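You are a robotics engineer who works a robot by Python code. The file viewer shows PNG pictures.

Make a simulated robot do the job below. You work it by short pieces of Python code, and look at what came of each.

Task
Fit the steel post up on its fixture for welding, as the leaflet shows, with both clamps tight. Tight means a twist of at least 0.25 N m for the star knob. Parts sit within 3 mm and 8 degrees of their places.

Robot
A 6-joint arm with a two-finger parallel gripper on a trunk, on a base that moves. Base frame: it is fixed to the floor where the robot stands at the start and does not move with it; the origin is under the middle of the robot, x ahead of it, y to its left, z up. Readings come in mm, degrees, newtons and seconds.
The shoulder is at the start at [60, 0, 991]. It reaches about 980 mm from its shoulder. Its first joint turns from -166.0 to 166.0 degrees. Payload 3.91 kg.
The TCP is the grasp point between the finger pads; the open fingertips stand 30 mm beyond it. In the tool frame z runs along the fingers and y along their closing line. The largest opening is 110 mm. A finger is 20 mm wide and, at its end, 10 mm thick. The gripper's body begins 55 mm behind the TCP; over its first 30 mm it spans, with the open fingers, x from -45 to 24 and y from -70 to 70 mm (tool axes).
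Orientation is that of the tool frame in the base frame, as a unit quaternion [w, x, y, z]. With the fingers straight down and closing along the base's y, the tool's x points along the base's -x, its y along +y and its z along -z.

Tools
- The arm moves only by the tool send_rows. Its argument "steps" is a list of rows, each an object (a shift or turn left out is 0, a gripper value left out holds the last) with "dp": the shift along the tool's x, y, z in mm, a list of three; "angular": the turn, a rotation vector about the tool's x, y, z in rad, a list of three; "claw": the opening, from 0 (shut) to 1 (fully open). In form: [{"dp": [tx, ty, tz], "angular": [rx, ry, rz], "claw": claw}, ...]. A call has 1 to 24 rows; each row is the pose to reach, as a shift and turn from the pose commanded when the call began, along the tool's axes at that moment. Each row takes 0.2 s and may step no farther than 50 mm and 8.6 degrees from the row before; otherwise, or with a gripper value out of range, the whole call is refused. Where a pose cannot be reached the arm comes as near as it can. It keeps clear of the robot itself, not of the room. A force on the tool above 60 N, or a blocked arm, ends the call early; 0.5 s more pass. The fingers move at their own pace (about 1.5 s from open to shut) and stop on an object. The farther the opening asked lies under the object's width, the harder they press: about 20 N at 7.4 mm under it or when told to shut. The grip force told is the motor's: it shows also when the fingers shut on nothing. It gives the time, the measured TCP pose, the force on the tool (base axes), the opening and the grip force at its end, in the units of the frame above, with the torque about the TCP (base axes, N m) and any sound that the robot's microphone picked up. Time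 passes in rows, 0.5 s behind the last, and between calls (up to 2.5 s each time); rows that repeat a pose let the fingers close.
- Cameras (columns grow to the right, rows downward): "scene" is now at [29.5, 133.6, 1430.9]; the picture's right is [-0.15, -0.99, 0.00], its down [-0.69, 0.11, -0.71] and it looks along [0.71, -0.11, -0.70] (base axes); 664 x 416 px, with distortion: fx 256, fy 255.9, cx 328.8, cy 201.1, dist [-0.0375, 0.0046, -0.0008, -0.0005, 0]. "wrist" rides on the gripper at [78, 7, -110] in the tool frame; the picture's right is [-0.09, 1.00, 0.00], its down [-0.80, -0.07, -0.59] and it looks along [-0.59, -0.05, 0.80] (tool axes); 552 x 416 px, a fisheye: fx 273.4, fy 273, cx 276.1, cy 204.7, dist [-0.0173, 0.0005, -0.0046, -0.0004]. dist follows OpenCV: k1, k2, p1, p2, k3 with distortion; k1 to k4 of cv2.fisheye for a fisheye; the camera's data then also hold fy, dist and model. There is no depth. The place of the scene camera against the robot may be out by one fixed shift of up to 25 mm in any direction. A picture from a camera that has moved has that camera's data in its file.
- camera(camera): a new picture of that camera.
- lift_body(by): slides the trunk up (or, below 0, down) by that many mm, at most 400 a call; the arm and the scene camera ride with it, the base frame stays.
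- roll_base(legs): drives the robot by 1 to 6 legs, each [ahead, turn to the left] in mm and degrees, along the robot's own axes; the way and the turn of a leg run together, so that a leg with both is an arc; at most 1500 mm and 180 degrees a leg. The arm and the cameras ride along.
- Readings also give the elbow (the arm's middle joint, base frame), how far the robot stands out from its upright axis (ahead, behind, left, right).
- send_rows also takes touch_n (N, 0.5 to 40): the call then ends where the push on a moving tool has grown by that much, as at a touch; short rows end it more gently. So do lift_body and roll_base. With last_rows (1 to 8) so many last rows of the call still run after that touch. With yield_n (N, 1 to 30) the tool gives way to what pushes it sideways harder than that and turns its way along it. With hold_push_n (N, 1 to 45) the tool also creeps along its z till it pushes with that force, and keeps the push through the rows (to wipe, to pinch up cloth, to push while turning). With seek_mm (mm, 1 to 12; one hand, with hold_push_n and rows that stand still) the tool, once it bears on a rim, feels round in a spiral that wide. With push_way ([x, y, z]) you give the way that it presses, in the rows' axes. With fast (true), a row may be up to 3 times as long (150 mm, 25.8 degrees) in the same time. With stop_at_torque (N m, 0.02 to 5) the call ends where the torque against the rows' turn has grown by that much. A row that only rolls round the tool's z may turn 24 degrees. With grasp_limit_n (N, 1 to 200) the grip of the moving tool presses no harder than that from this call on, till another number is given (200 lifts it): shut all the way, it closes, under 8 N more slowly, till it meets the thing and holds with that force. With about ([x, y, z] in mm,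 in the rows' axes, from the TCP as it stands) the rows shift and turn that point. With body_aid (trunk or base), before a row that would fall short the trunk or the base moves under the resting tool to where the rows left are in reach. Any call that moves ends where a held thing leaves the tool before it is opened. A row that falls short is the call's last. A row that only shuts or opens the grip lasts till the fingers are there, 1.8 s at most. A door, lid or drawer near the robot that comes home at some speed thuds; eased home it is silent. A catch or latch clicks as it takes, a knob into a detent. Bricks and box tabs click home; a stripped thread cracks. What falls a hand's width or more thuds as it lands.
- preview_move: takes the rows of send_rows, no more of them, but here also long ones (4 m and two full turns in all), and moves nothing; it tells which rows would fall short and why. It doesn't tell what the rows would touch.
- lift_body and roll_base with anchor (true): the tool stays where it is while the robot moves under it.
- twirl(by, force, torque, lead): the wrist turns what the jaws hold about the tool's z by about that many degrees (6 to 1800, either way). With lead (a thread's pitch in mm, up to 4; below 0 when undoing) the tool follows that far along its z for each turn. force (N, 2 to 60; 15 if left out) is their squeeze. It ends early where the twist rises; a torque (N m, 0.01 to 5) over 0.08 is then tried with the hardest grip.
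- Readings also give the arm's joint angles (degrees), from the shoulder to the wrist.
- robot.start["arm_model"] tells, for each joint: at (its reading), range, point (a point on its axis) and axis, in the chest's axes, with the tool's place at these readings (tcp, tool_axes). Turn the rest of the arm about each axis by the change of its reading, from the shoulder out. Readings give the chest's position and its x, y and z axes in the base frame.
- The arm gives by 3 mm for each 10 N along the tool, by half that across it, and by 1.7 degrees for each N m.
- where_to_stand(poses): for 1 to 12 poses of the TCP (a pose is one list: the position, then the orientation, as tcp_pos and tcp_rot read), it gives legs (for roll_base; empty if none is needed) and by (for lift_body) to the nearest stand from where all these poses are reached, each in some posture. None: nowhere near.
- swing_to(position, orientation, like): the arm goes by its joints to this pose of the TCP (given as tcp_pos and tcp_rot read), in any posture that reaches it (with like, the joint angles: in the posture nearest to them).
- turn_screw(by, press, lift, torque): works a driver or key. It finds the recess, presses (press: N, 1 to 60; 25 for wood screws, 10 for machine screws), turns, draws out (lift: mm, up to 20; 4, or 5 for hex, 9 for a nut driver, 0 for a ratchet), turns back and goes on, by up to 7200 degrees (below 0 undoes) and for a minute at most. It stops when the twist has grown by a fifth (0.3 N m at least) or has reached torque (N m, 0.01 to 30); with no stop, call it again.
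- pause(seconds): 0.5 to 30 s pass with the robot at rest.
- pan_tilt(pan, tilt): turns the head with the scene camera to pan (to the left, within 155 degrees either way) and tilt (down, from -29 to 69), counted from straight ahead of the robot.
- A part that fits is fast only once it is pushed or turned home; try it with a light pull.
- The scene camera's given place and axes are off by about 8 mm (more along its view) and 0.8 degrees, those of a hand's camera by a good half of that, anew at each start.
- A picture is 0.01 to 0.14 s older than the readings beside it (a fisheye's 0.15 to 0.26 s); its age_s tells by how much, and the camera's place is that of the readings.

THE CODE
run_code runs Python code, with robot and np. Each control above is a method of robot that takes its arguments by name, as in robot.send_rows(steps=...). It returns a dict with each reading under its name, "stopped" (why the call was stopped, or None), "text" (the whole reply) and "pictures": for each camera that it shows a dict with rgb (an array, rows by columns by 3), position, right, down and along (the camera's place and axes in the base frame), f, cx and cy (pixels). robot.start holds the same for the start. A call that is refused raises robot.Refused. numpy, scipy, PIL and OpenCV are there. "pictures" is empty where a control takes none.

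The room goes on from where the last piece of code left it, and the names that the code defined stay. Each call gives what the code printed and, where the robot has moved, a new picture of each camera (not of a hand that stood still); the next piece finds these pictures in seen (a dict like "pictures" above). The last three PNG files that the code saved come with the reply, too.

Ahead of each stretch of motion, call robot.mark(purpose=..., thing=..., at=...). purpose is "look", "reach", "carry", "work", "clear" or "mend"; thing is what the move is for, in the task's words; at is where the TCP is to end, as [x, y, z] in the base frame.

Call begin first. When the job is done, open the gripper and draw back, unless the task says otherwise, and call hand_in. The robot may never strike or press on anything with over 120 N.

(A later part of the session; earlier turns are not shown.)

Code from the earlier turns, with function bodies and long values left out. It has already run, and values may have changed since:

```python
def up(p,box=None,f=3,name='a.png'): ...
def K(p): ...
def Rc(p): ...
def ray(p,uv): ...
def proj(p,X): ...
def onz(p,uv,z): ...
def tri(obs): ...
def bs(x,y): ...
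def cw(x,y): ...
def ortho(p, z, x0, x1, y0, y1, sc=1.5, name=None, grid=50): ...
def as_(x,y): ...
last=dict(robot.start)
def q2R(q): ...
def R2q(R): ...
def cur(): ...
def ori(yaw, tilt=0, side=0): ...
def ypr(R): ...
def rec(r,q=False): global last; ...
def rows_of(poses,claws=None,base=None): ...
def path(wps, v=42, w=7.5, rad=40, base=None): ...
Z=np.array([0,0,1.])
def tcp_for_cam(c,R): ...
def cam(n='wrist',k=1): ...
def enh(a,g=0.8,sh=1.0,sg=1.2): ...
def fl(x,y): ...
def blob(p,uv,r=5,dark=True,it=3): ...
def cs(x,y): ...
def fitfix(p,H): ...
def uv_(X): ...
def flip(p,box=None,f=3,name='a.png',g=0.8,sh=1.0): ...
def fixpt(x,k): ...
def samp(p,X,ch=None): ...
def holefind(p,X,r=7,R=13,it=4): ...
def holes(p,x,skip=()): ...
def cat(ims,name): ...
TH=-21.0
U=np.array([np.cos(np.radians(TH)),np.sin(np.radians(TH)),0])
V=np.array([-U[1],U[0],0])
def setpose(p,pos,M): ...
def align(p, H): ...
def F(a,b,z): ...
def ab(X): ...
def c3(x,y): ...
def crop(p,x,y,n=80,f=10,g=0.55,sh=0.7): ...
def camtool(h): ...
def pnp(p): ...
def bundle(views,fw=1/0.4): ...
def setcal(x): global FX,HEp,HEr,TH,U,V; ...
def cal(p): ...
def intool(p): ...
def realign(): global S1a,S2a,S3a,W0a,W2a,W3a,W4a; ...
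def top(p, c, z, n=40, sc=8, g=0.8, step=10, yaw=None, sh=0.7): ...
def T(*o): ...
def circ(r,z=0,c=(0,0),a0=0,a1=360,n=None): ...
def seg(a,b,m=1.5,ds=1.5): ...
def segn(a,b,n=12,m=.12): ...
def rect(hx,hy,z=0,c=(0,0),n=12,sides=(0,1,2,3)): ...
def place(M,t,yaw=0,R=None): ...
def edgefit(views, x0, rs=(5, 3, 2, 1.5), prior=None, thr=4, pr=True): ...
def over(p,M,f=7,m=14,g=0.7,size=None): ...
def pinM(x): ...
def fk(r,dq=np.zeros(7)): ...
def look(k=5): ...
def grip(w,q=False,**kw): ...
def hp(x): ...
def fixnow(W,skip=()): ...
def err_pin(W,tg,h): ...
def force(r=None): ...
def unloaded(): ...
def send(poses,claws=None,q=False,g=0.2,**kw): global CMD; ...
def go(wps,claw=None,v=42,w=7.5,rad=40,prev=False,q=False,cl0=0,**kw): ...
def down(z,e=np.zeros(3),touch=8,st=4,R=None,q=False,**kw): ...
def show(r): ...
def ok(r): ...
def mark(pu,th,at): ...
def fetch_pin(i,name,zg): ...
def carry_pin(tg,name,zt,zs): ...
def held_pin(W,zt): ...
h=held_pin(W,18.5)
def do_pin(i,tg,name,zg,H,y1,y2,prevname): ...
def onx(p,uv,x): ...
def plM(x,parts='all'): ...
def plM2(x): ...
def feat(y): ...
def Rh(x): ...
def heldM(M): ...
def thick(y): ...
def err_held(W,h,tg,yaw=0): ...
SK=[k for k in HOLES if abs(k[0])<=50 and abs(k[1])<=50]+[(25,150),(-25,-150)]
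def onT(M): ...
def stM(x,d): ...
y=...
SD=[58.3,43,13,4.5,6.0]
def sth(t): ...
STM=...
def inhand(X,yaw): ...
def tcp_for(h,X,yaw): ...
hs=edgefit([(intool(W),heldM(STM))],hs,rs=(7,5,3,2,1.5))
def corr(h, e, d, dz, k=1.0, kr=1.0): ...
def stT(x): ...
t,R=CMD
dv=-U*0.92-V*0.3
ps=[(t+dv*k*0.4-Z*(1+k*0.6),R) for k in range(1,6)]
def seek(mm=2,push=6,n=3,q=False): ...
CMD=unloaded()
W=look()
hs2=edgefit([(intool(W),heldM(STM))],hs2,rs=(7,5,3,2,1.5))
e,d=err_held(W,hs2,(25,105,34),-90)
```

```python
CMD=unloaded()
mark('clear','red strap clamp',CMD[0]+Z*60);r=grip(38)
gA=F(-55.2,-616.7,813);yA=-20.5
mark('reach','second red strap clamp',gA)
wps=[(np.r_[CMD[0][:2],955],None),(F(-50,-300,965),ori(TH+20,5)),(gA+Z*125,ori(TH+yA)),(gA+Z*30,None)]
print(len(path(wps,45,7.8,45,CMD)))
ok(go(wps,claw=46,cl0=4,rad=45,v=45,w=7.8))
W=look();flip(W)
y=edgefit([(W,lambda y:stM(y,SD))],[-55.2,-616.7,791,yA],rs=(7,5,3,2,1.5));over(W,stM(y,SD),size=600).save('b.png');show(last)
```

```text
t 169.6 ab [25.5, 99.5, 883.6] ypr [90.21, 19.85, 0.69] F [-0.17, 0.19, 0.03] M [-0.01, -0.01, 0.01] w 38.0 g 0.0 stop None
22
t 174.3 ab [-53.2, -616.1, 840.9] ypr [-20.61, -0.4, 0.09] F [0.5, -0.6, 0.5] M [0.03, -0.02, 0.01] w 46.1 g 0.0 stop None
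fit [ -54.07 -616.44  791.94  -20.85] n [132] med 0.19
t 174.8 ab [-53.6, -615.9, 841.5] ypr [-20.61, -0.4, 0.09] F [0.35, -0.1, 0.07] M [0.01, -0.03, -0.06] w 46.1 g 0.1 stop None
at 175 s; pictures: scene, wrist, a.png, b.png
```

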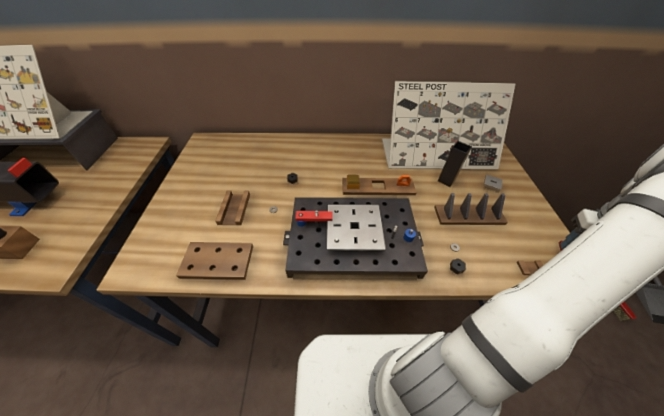

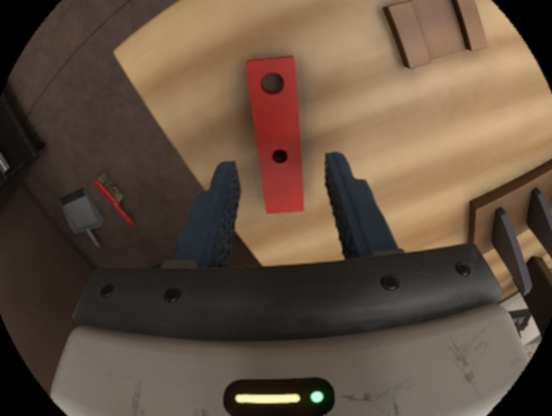

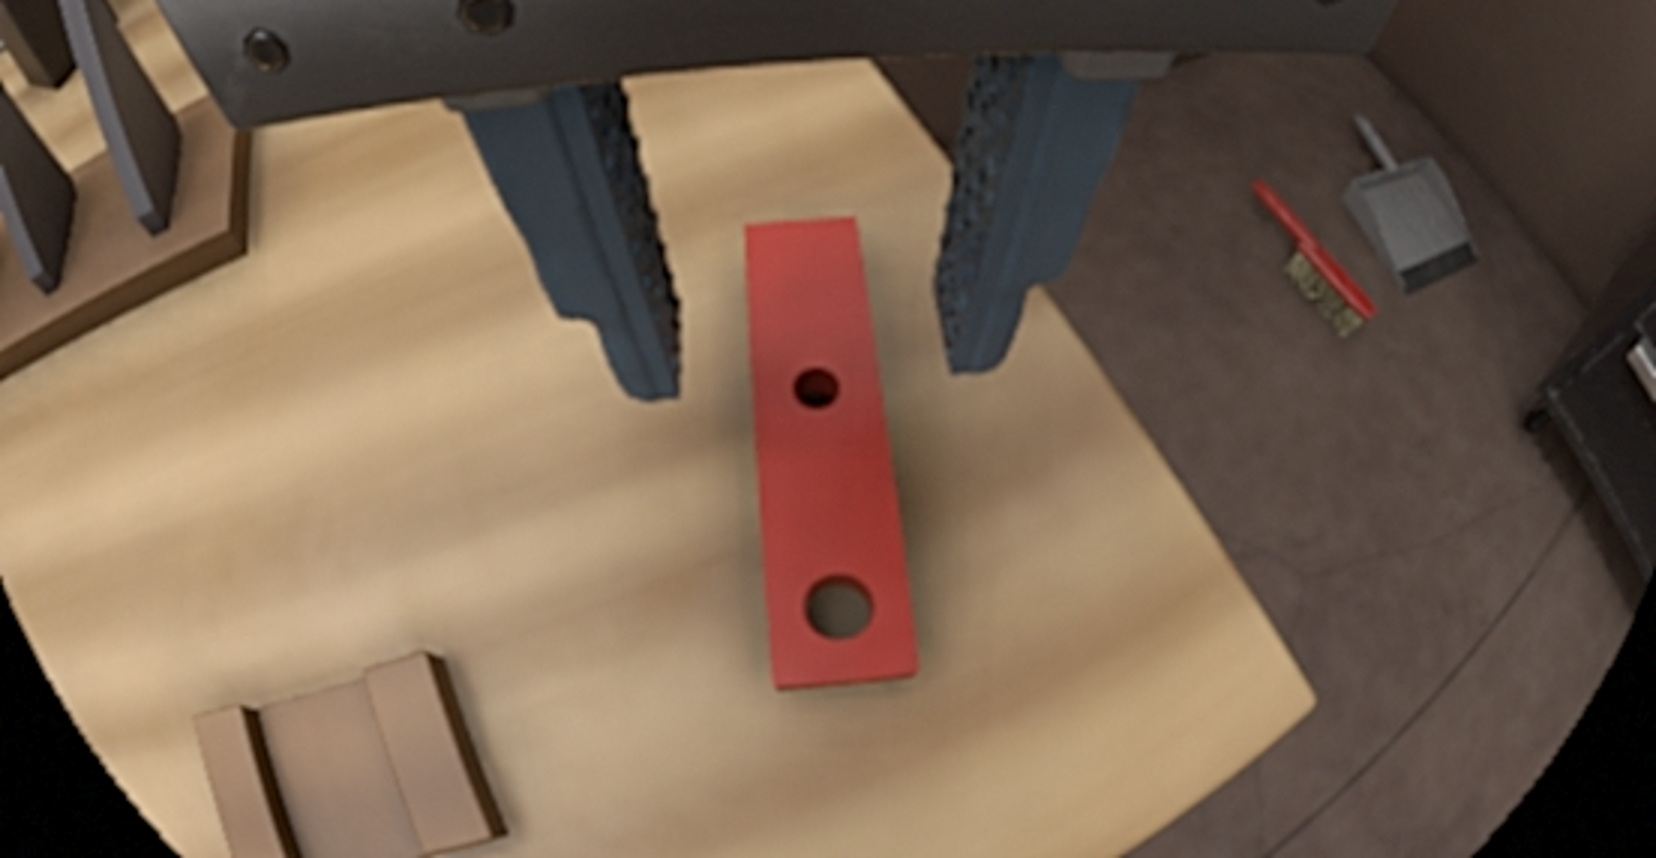

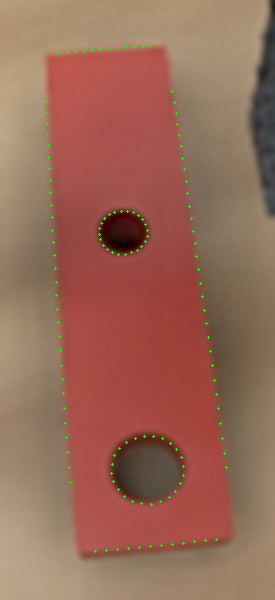

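```python
dirv=np.array([np.cos(np.radians(TH+y[3])),np.sin(np.radians(TH+y[3])),0])
e=F(y[0],y[1],812.5)-dirv*2-cur()[0]
r=down(CMD[0][2]+e[2],e*.8,touch=5,st=5,R=ori(TH+y[3],.2))
r=grip(0);assert 23<r['width']<27
hs=inhand(F(*y[:3]),TH+y[3]);hs[1]=0;hs[3]=0;hs[5]=0;print(hs)
pt_,Rt=tcp_for(hs,F(-25,-105,896),TH+90)
mark('carry','second red strap clamp',pt_-Z*36)
ok(go([(np.r_[CMD[0][:2],925],None),(F(-50,-330,945),ori(TH+45)),(pt_+Z*28,Rt),(pt_,None)],v=40,rad=45))
STM2=np.vstack([segn((-14,13,0),(-58,13,0),20),segn((-14,-13,0),(-58,-13,0),20),segn((43,-11,0),(43,11,0)),segn((-58.3,-13,0),(-58.3,13,0)),circ(4.5,n=30),circ(6.0,c=(-45,0),n=30)])
W=look();flip(W);hs=edgefit([(intool(W),heldM(STM2))],hs,rs=(7,5,3,2,1.5));fixnow(W,SK);e,d=err_held(W,hs,(-25,-105,36),90)
```

```text
t 176.4 ab [-55.9, -615.9, 811.8] ypr [-20.86, 0.21, 0.08] F [0.2, 0.6, 0.5] M [0.01, 0.02, -0.02] w 46.1 g 0.1 stop None
t 177.8 ab [-55.9, -615.9, 812.1] ypr [-20.86, 0.26, -0.02] F [-0.27, 0.17, 0.25] M [-0.03, -0.04, -0.02] w 26.0 g 19.6 stop None
[-1.78  0.   20.17  0.    0.26  0.  ]
t 182.3 ab [-24.8, -107.2, 913.1] ypr [90.08, 0.51, 0.34] F [0.8, -0.6, -2.3] M [0.01, 0.0, 0.03] w 26.0 g 20.0 stop None
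fit [-1.47  0.05 19.96  0.07  0.85  0.08] n [124] med 0.17
fixture 8 [-0.5  -0.55 -1.48 -0.06  0.24 -0.44] 0.117
err ab [ -0.67  -0.06 -33.18] part yaw,pitch,roll [0.28 0.37 0.59]
at 183 s; pictures: scene, wrist, a.png
```

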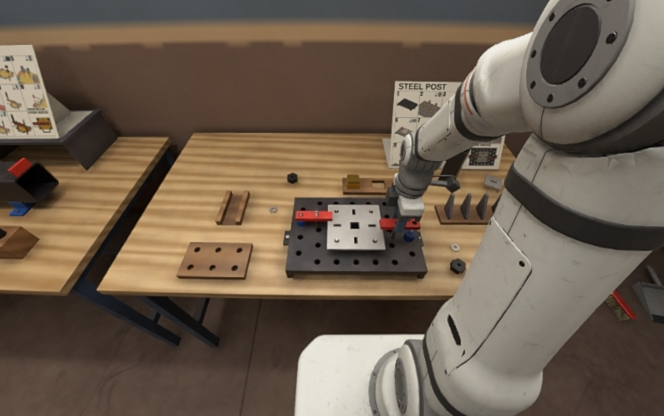

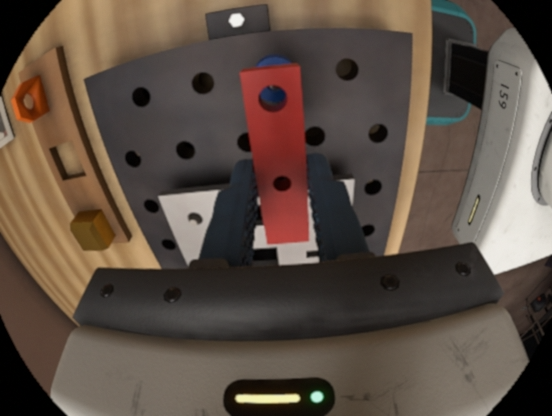

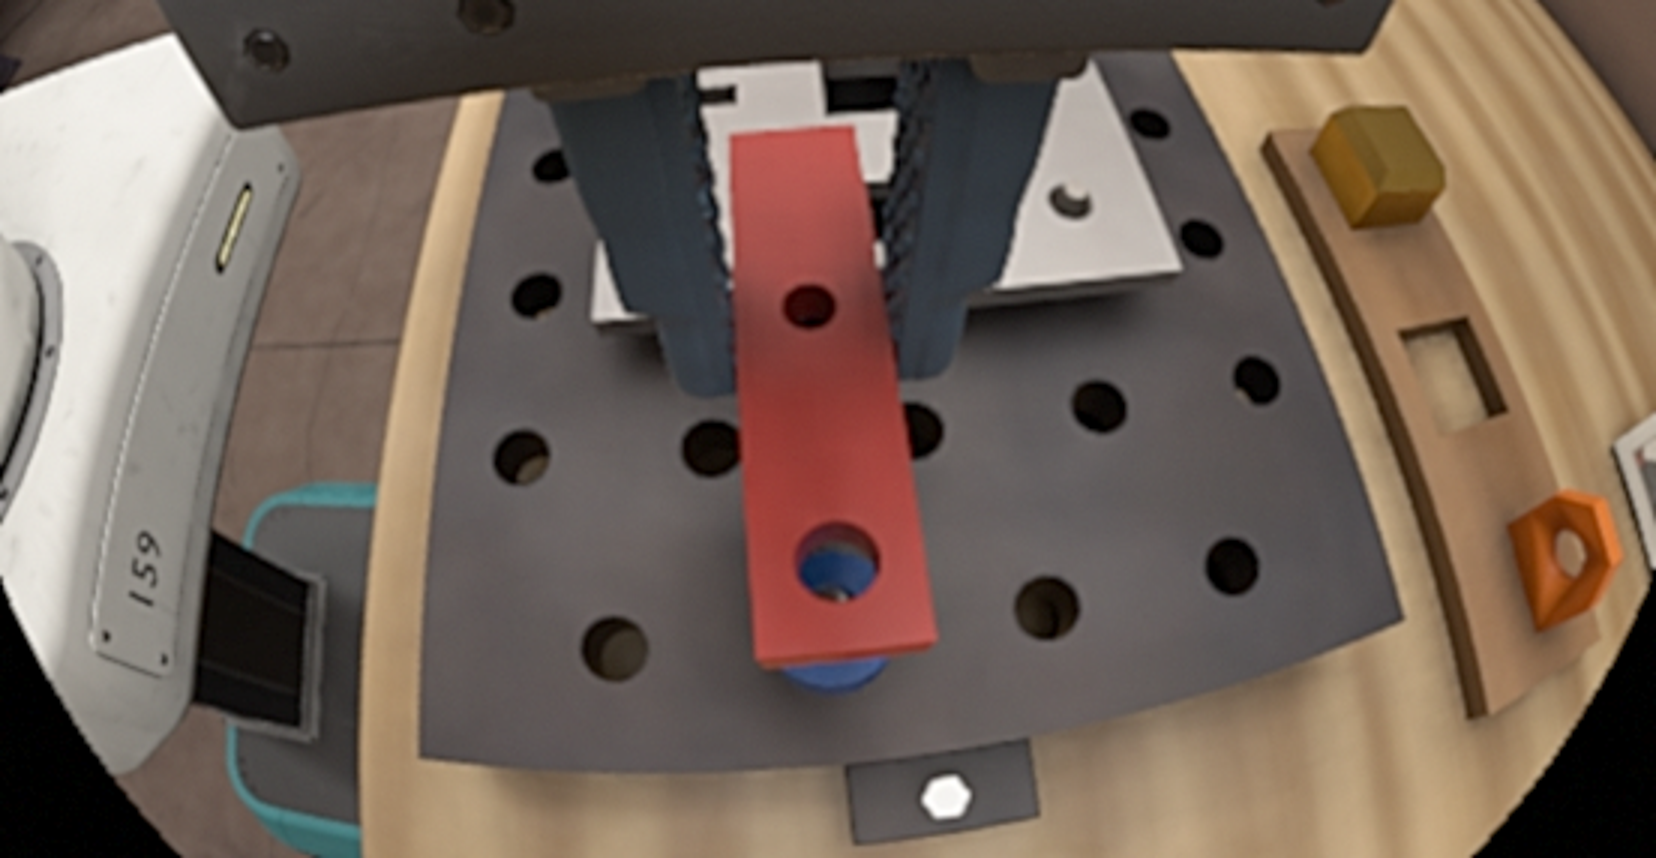

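```python
Wr=align(W,W['H'])
p_,R_=corr(hs,e,d,0,.7,.5)
r=down(CMD[0][2]-36,p_-CMD[0],touch=8,st=3,R=R_)
W=look();hs2=edgefit([(intool(W),heldM(STM2))],hs,rs=(7,5,3,2,1.5));fixnow(W,SK);e,d=err_held(W,hs2,(-25,-105,36),90);flip(W);show(last)
```

```text
t 185.2 ab [-24.2, -105.6, 894.9] ypr [90.15, 0.6, -0.13] F [-0.2, -1.0, -2.1] M [0.0, -0.03, -0.01] w 26.0 g 19.9 stop stopped in row 10: the force on the tool changed by as much as was asked; the commanded pose now lies on the row's line, as far along as the tool got
   > stopped in row 10: the force on the tool changed by as much as was asked; the commanded pose now lies on the row's line, as far along as the tool got
fit [-1.07 -0.36 18.54 -0.33  2.86 11.82] n [111] med 0.29
fixture 7 [ 0.9   0.57  1.09 -0.03  0.09 -0.32] 0.089
err ab [ -0.67   0.41 -14.02] part yaw,pitch,roll [-0.15  2.25 11.69]
t 185.8 ab [-24.1, -105.6, 894.9] ypr [90.15, 0.6, -0.13] F [-0.45, 0.0, -2.32] M [0.01, -0.01, 0.03] w 26.0 g 20.0 stop None
at 186 s; pictures: scene, wrist, a.png
```

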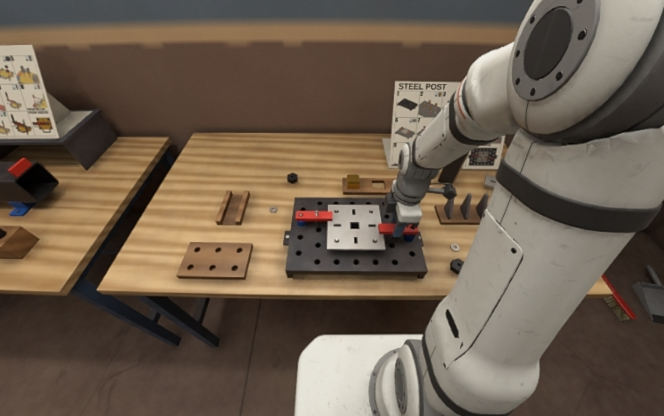

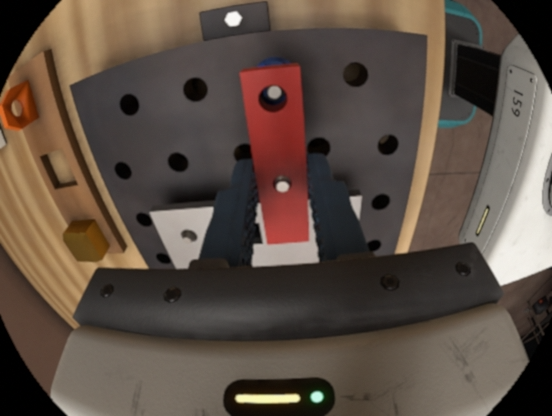

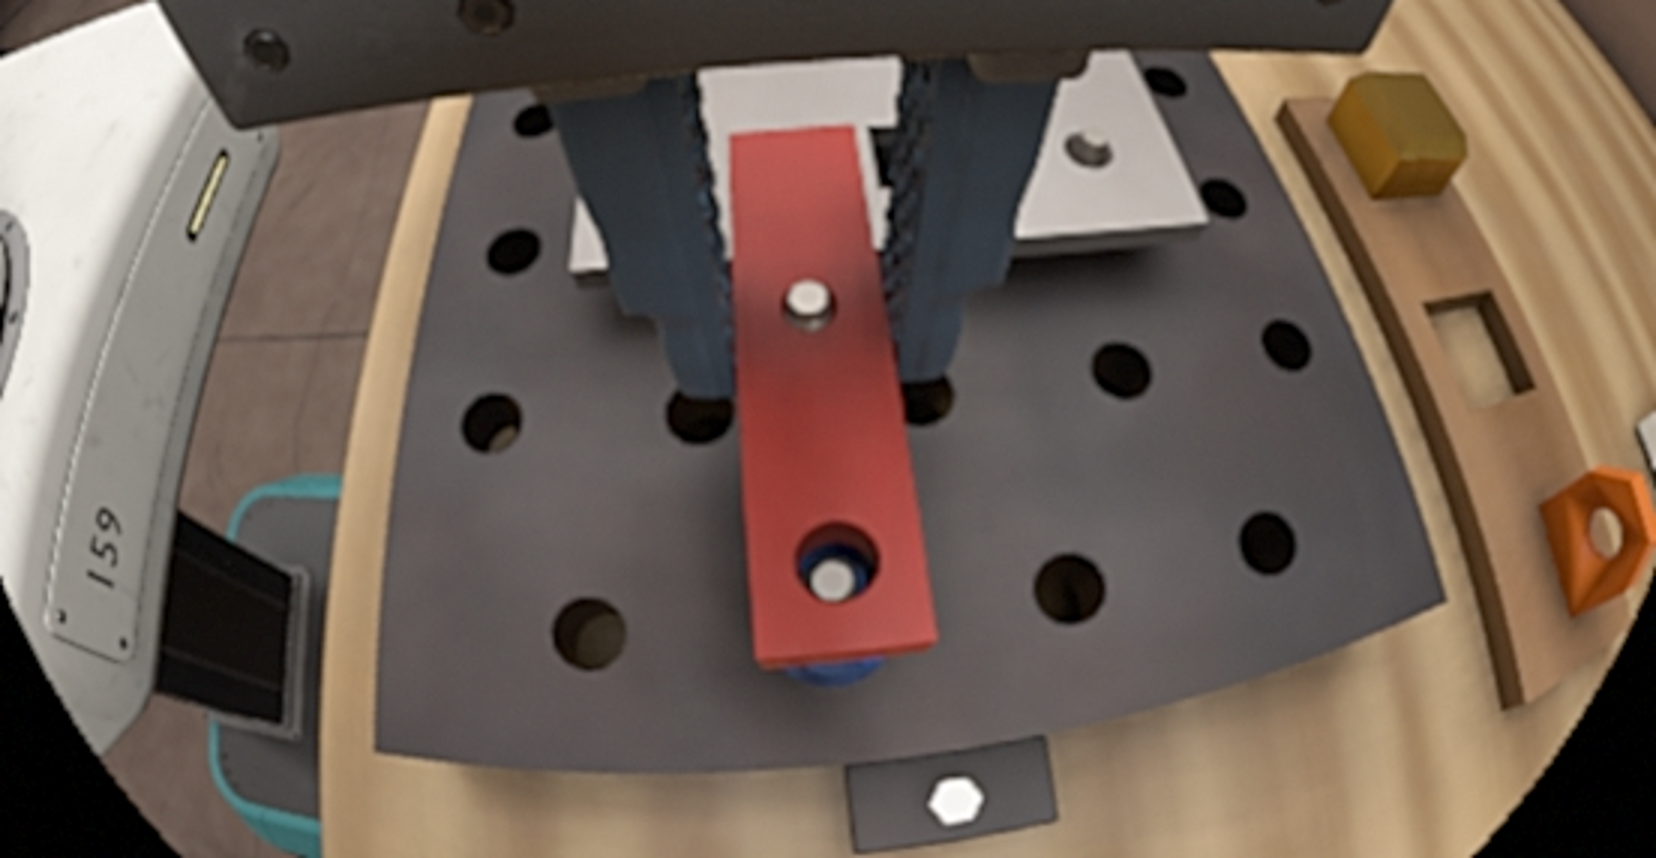

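```python
r=seek(2,7)
W=look();fixnow(W,SK);e,d=err_held(W,hs,(-25,-105,36),90);flip(W);show(last)
```

```text
t 192.3 ab [-24.4, -106.6, 882.6] ypr [89.67, 0.25, -0.03] F [-0.58, -0.9, 3.33] M [-0.04, 0.01, 0.0] w 26.0 g 19.7 stop stopped in row 3: it sank and bears again, or is held from two sides; the commanded pose is now the measured one
   > the tool went since the first touch: [-1.0, -0.1, -12.0]
   > stopped in row 3: it sank and bears again, or is held from two sides; the commanded pose is now the measured one
fixture 7 [ 1.23 -0.33  0.63 -0.1  -0.03 -0.42] 0.07
err ab [ 0.47  0.46 -0.62] part yaw,pitch,roll [-0.17  0.6   0.05]
t 192.8 ab [-24.4, -106.6, 882.6] ypr [89.67, 0.25, -0.03] F [-0.01, 0.2, -1.38] M [0.01, -0.01, -0.01] w 26.0 g 20.6 stop None
at 193 s; pictures: scene, wrist, a.png
```

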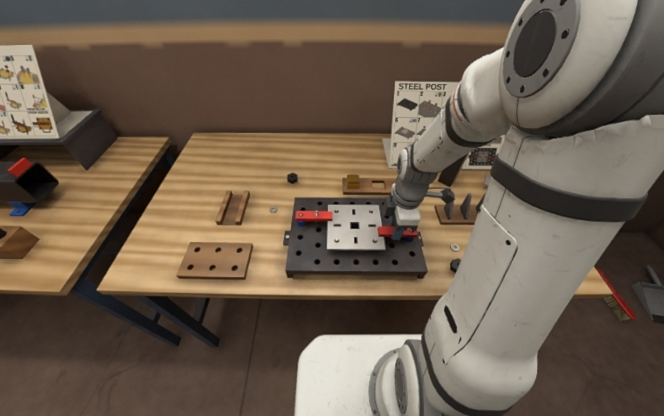

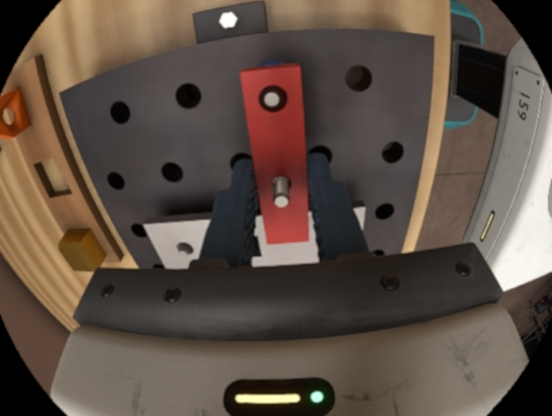

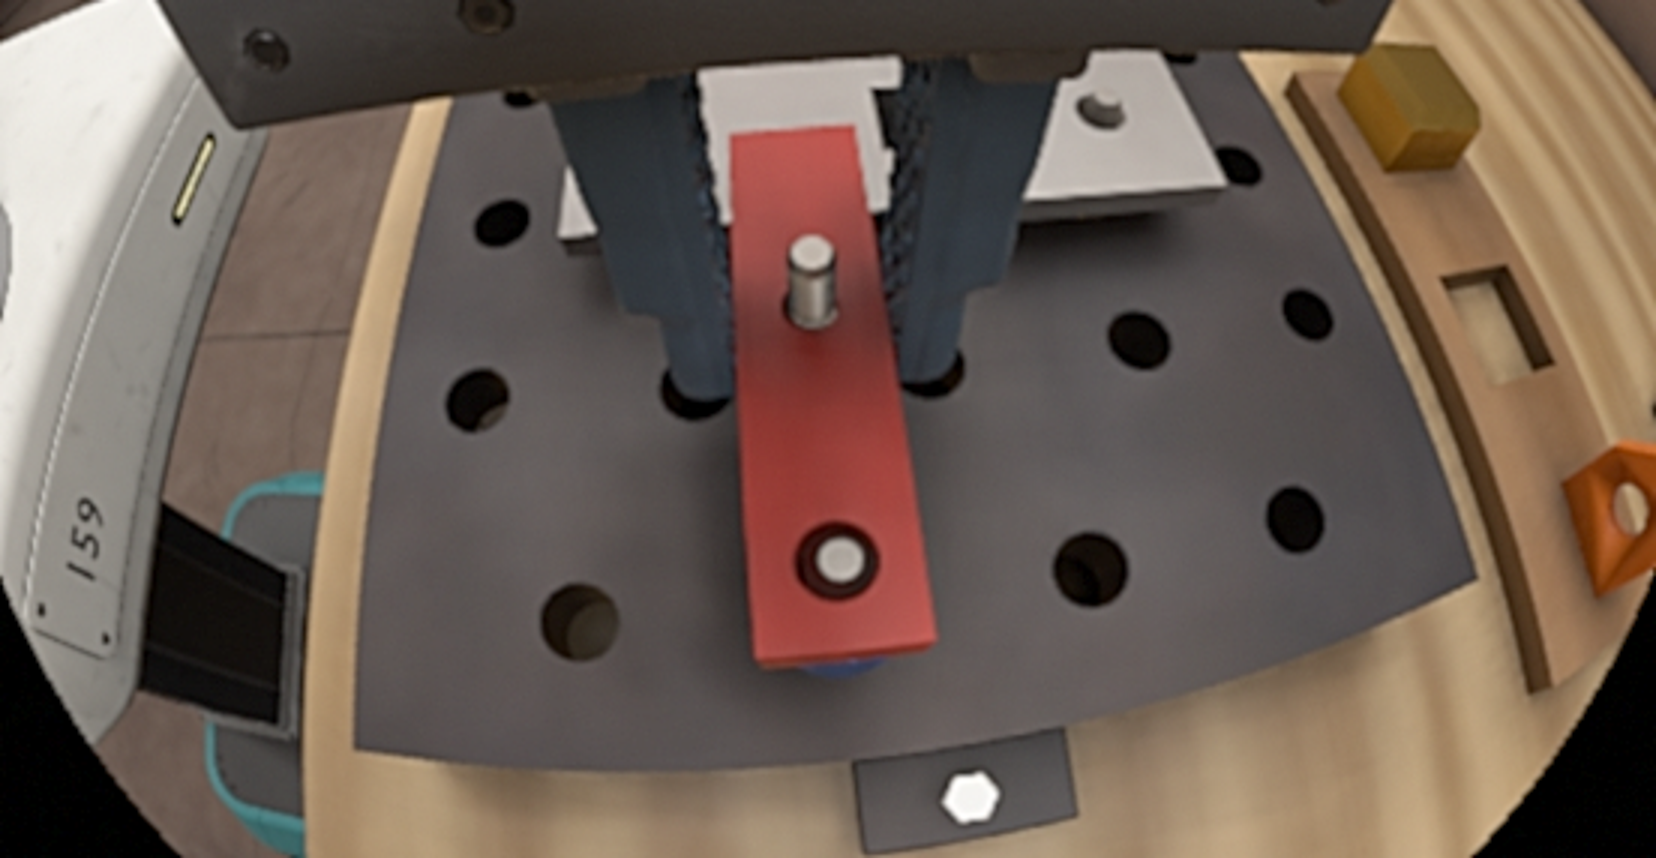

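```python
Wr2=align(W,W['H'])
print('gusset top',T((W3a,fl(1008,386)),(W2a,fl(752,293))),'foot',T((W3a,fl(1012,527)),(W2a,fl(749,441))))
print('gusset4 top',T((W3a,fl(1290,298)),(W2a,fl(1101,322))),'foot',T((W3a,fl(1274,428)),(W2a,fl(1073,467))))
CMD=unloaded()
mark('clear','red strap clamp',CMD[0]+Z*45);r=grip(38)
gW=F(-29,-295.3,810);mark('reach','washer',gW)
ok(go([(np.r_[CMD[0][:2],930],None),(gW+Z*105,ori(TH+10)),(gW+Z*22,None)],rad=35))
W=look();flip(W)
def waM(x): return place(np.vstack([circ(x[3],n=50),circ(x[4],n=30)]),F(*x[:3]))
xw=edgefit([(W,waM)],[-29,-295.3,783.6,12,4.4],rs=(6,4,2,1.5),prior=[9,9,.01,2,2]);over(W,waM(xw),size=600).save('b.png');show(last)
```

```text
gusset top (array([ 108.5 , -302.4 ,  861.36]), array([0.1, 0.1])) foot (array([  65.52, -302.48,  796.38]), array([0.2, 0.2]))
gusset4 top (array([ 106.6 , -455.2 ,  864.57]), array([0.1, 0.1])) foot (array([  65.11, -458.72,  797.45]), array([0.2, 0.2]))
t 193.3 ab [-24.2, -106.5, 882.5] ypr [89.67, 0.25, -0.03] F [-0.08, 0.12, -0.41] M [-0.02, 0.02, 0.03] w 37.9 g 0.0 stop None
t 197.0 ab [-29.5, -295.2, 830.3] ypr [10.0, -0.11, -0.01] F [0.0, 0.9, -0.7] M [0.0, -0.01, 0.03] w 37.9 g 0.0 stop None
fit [ -27.63 -295.09  783.6    12.71    4.77] n [80] med 0.06
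t 197.5 ab [-29.7, -295.0, 830.1] ypr [10.0, -0.11, -0.01] F [-0.07, -0.2, -0.06] M [0.0, -0.02, -0.01] w 37.9 g 0.0 stop None
at 198 s; pictures: scene, wrist, a.png, b.png
```

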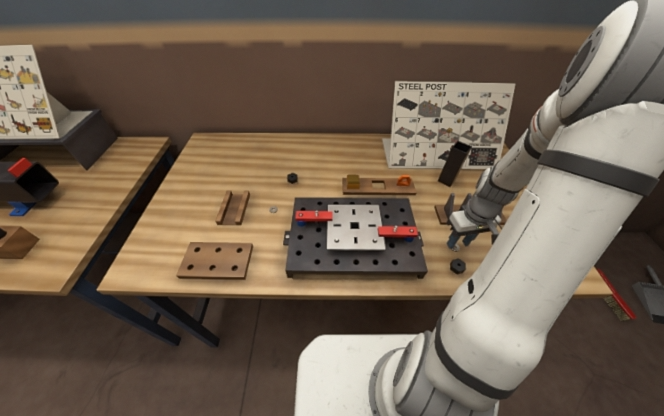

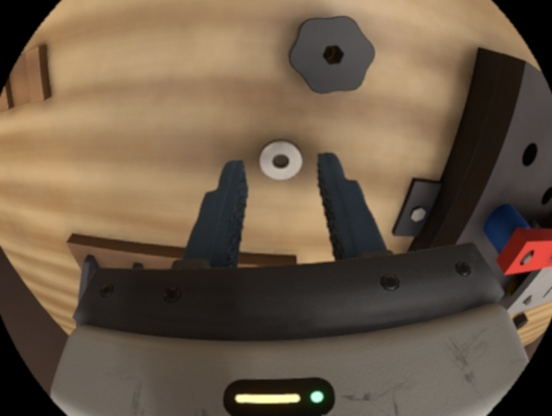

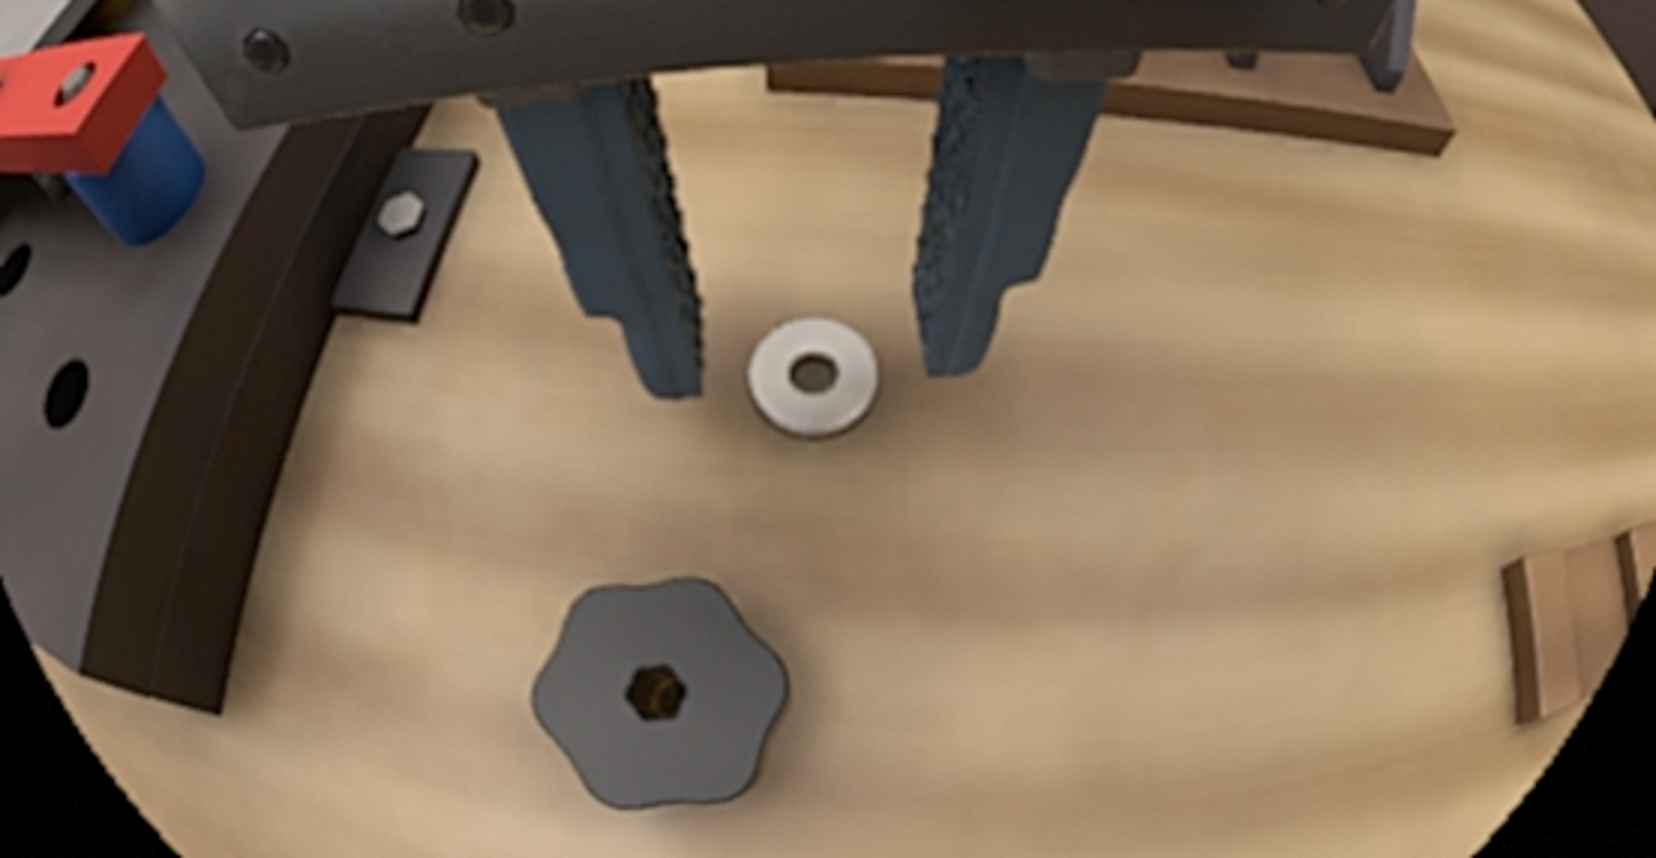

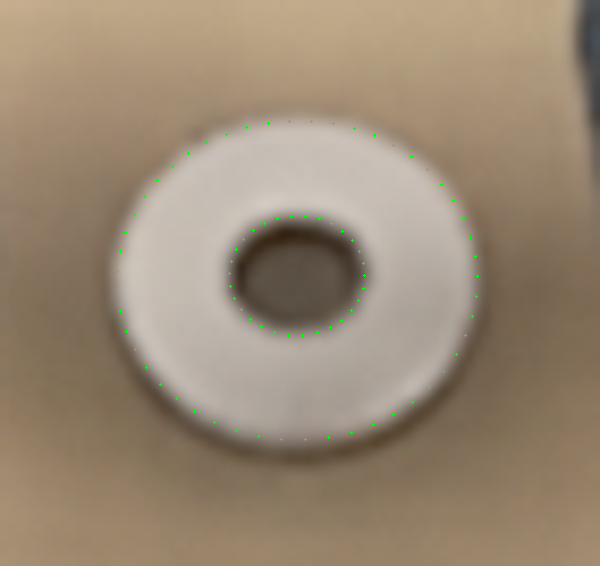

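```python
Wka=W
e=F(*xw[:3])-cur()[0]
r=down(806,e*.8,touch=3,st=4)
z_touch=cur()[0][2]
W=look();show(last);xw2=edgefit([(W,waM)],xw,rs=(6,4,2,1.5),prior=[9,9,9,.01,.01])
```

```text
t 199.5 ab [-27.9, -294.2, 810.3] ypr [10.0, -0.11, -0.01] F [-0.3, 0.8, 2.3] M [-0.04, 0.0, -0.01] w 37.9 g 0.1 stop stopped in row 7: the force on the tool changed by as much as was asked; the commanded pose now lies on the row's line, as far along as the tool got
   > stopped in row 7: the force on the tool changed by as much as was asked; the commanded pose now lies on the row's line, as far along as the tool got
t 200.0 ab [-27.9, -294.2, 810.3] ypr [10.0, -0.0, 0.0] F [0.3, -0.13, 0.85] M [0.0, -0.01, 0.0] w 37.8 g 0.1 stop None
fit [ -27.51 -294.33  783.33   12.71    4.77] n [80] med 0.12
at 200 s; pictures: scene, wrist
```

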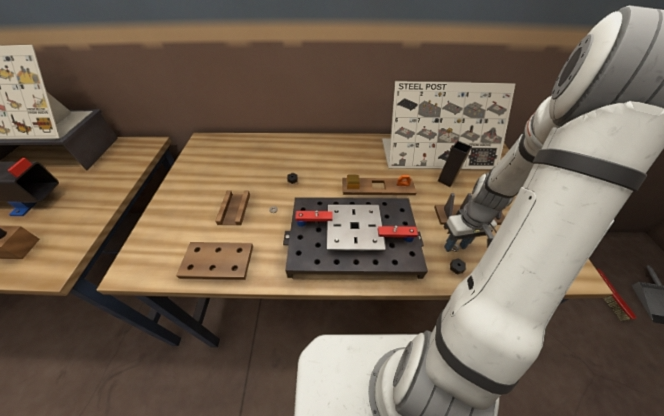

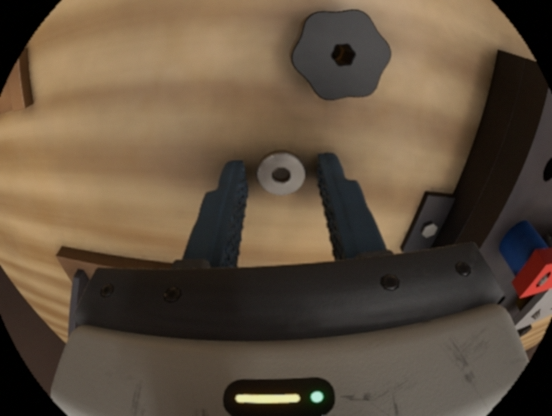

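```python
Wka2=W
def hw(x): return place(np.vstack([circ(12.71,n=50),circ(4.77,n=40)]),x[:3],R=Rh(np.r_[x[:3],0,x[3],0]))
def held_w(W):
    x=edgefit([(intool(W),hw)],[0,0,27,0],rs=(5,3,2,1.5),prior=[9,9,.3,9]);return np.r_[x[:3],0,x[3],0]
def carry_w(st,yaw):
    global W,h,e
    r=grip(0);assert 22<r['width']<27
    mark('carry','washer',F(*st,891))
    ok(go([(np.r_[CMD[0][:2],925],None),(F(*st,935),ori(TH+yaw)),(F(*st,915),None)],rad=35,v=36))
    W=look();flip(W);h=held_w(W);fixnow(W,SK);e,d=err_held(W,h,(*st,39),yaw)
carry_w((-25,-105),10)
```

```text
t 200.8 ab [-27.8, -294.2, 810.3] ypr [10.0, -0.0, 0.0] F [-0.02, 0.22, 0.74] M [0.01, 0.0, -0.01] w 24.8 g 20.1 stop None
t 203.5 ab [-26.9, -107.5, 915.4] ypr [10.0, -0.0, 0.0] F [0.9, 0.3, 0.0] M [-0.01, 0.0, 0.01] w 24.8 g 20.0 stop None
fit [-0.37 -0.13 27.   -2.76] n [90] med 0.17
fixture 10 [-0.69 -1.13 -0.32 -0.01  0.1   0.04] 0.059
err ab [  1.25   1.16 -24.8 ] part yaw,pitch,roll [ 0.01 -2.76  0.  ]
at 204 s; pictures: scene, wrist, a.png
```

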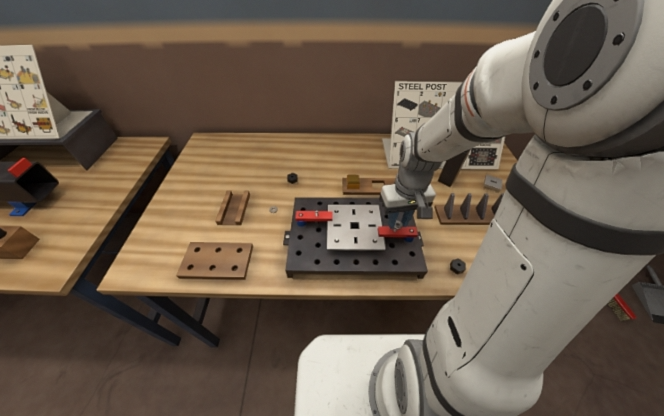

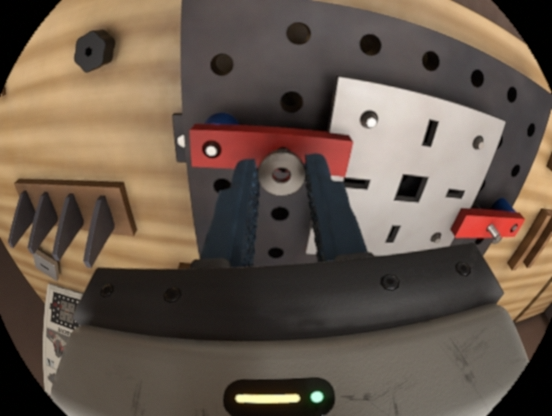

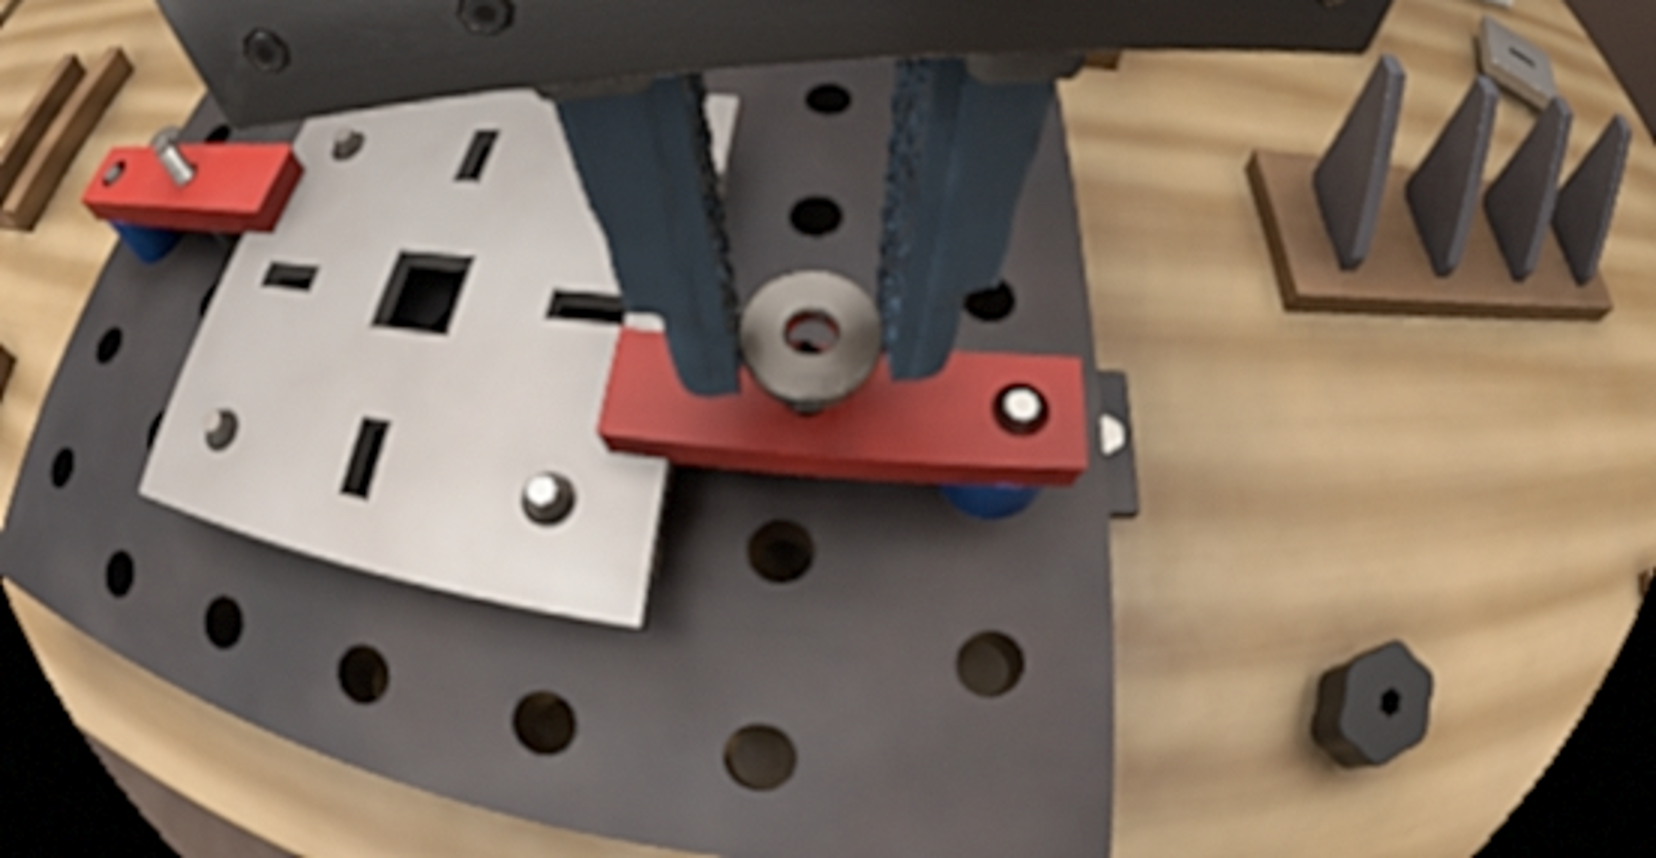

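```python
Wg1=align(W,W['H'])
ok(go([(CMD[0]+np.r_[e[:2]*.85,-6],None)],v=8))
W=look();fixnow(W,SK);e,d=err_held(W,h,(-25,-105,39),10);flip(W,(230,200,310,280),8)
```

```text
t 204.7 ab [-25.1, -104.4, 908.3] ypr [10.0, -0.11, -0.01] F [-0.4, -0.2, -0.8] M [0.01, -0.01, -0.01] w 24.8 g 19.8 stop None
fixture 10 [ 0.21  0.23 -0.6  -0.02  0.17  0.01] 0.07
err ab [ -0.14   0.03 -18.39] part yaw,pitch,roll [ 0.02 -2.65 -0.01]
at 205 s; pictures: scene, wrist, a.png
```

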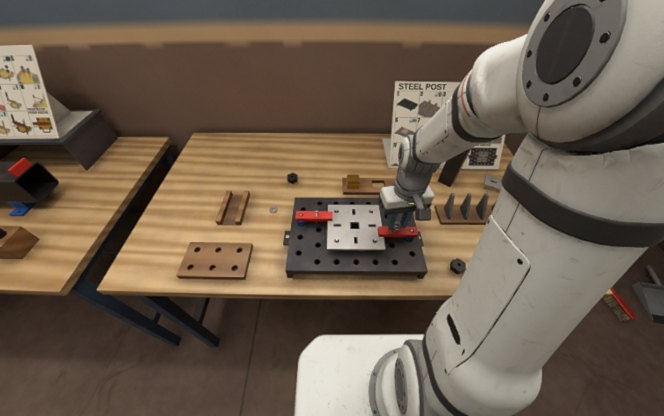

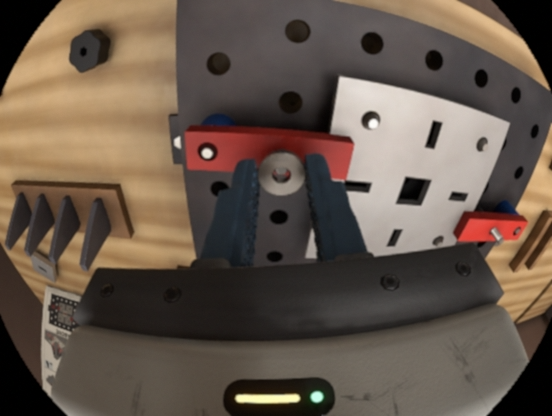

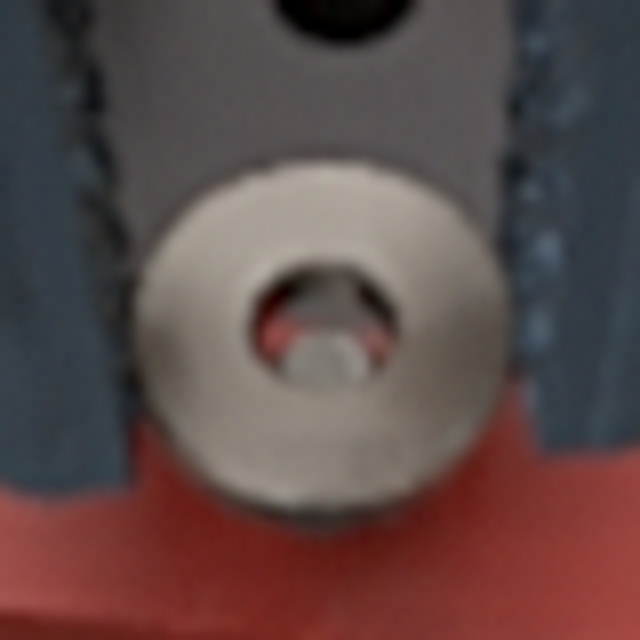

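```python
r=down(CMD[0][2]-20,e*0,touch=4,st=3)
W=look();h=held_w(W);fixnow(W,SK);e,d=err_held(W,h,(-25,-105,39),10);flip(W,(230,200,310,280),8);show(last)
```

```text
t 207.4 ab [-25.1, -105.3, 892.2] ypr [10.0, 0.01, -0.11] F [0.4, 0.2, 1.4] M [-0.03, 0.0, 0.04] w 24.8 g 20.7 stop stopped in row 7: the force on the tool changed by as much as was asked; the commanded pose now lies on the row's line, as far along as the tool got
   > stopped in row 7: the force on the tool changed by as much as was asked; the commanded pose now lies on the row's line, as far along as the tool got
fit [-0.2  -0.08 27.02 -3.68] n [87] med 0.14
fixture 8 [-0.2  -0.42  1.29 -0.03  0.09  0.01] 0.039
err ab [-0.18 -0.03 -0.22] part yaw,pitch,roll [ 0.04 -3.69 -0.11]
t 207.9 ab [-25.1, -105.3, 892.2] ypr [10.0, 0.01, -0.11] F [0.63, 0.04, 1.17] M [-0.03, 0.0, 0.0] w 24.8 g 20.1 stop None
at 208 s; pictures: scene, wrist, a.png
```

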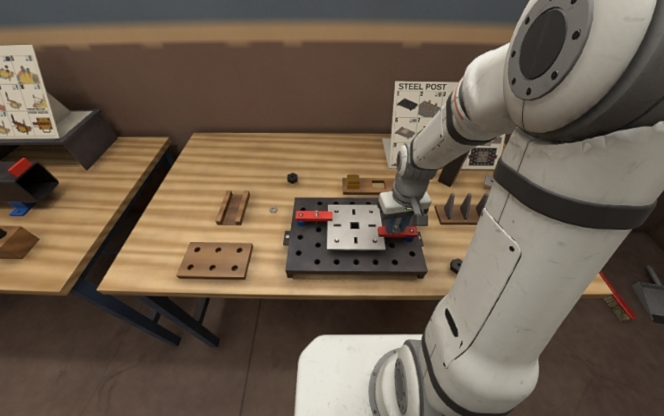

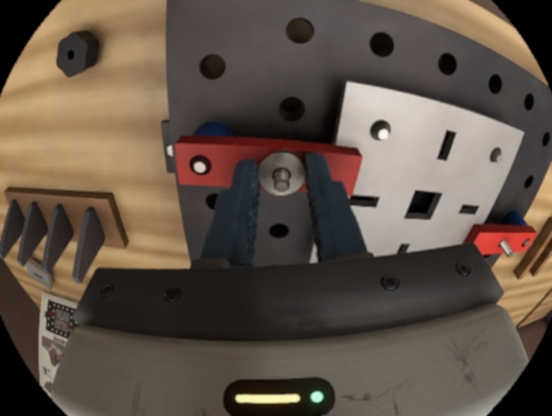

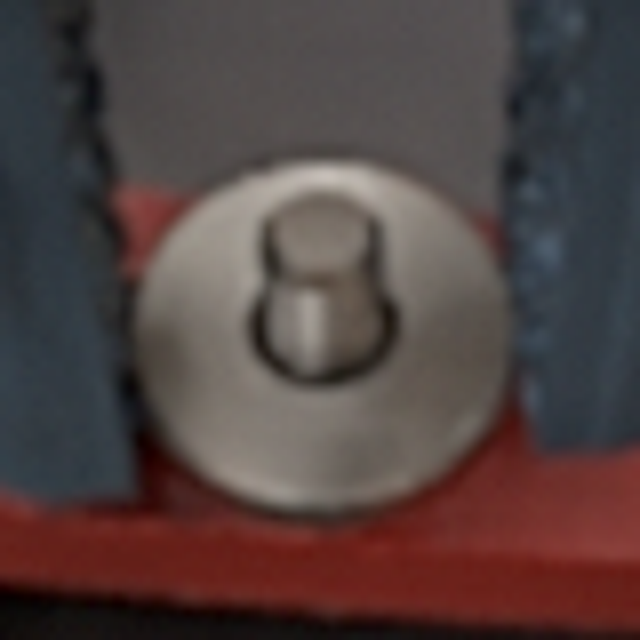

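```python
CMD=unloaded()
mark('clear','washer',CMD[0]+Z*40);r=grip(34)
gW=F(108.6,251.2,810);mark('reach','second washer',gW)
ok(go([(np.r_[CMD[0][:2],935],None),(gW+Z*120,ori(TH+20)),(gW+Z*22,None)],rad=35,claw=40,cl0=3))
W=look();WkB=W
xw=edgefit([(W,waM)],[108.6,251.2,783.4,12.71,4.77],rs=(7,4,2,1.5),prior=[9,9,1,.01,.01]);over(W,waM(xw),size=500).save('b.png');show(last)
e=F(*xw[:3])-cur()[0];print(e)
```

```text
t 208.7 ab [-25.1, -105.2, 892.2] ypr [10.0, 0.01, -0.11] F [0.29, 0.05, 0.88] M [0.0, -0.02, 0.03] w 33.6 g 0.1 stop None
t 212.2 ab [108.3, 251.6, 832.9] ypr [19.99, 0.11, 0.35] F [0.0, -0.2, -1.4] M [-0.02, 0.0, 0.03] w 39.7 g 0.1 stop None
fit [108.27 252.35 783.23  12.71   4.77] n [80] med 0.09
t 212.7 ab [108.4, 251.5, 833.1] ypr [19.99, 0.11, 0.35] F [0.12, -0.08, -0.18] M [-0.03, -0.03, 0.04] w 39.7 g 0.0 stop None
[  0.2    0.82 -49.87]
at 213 s; pictures: scene, wrist, b.png
```

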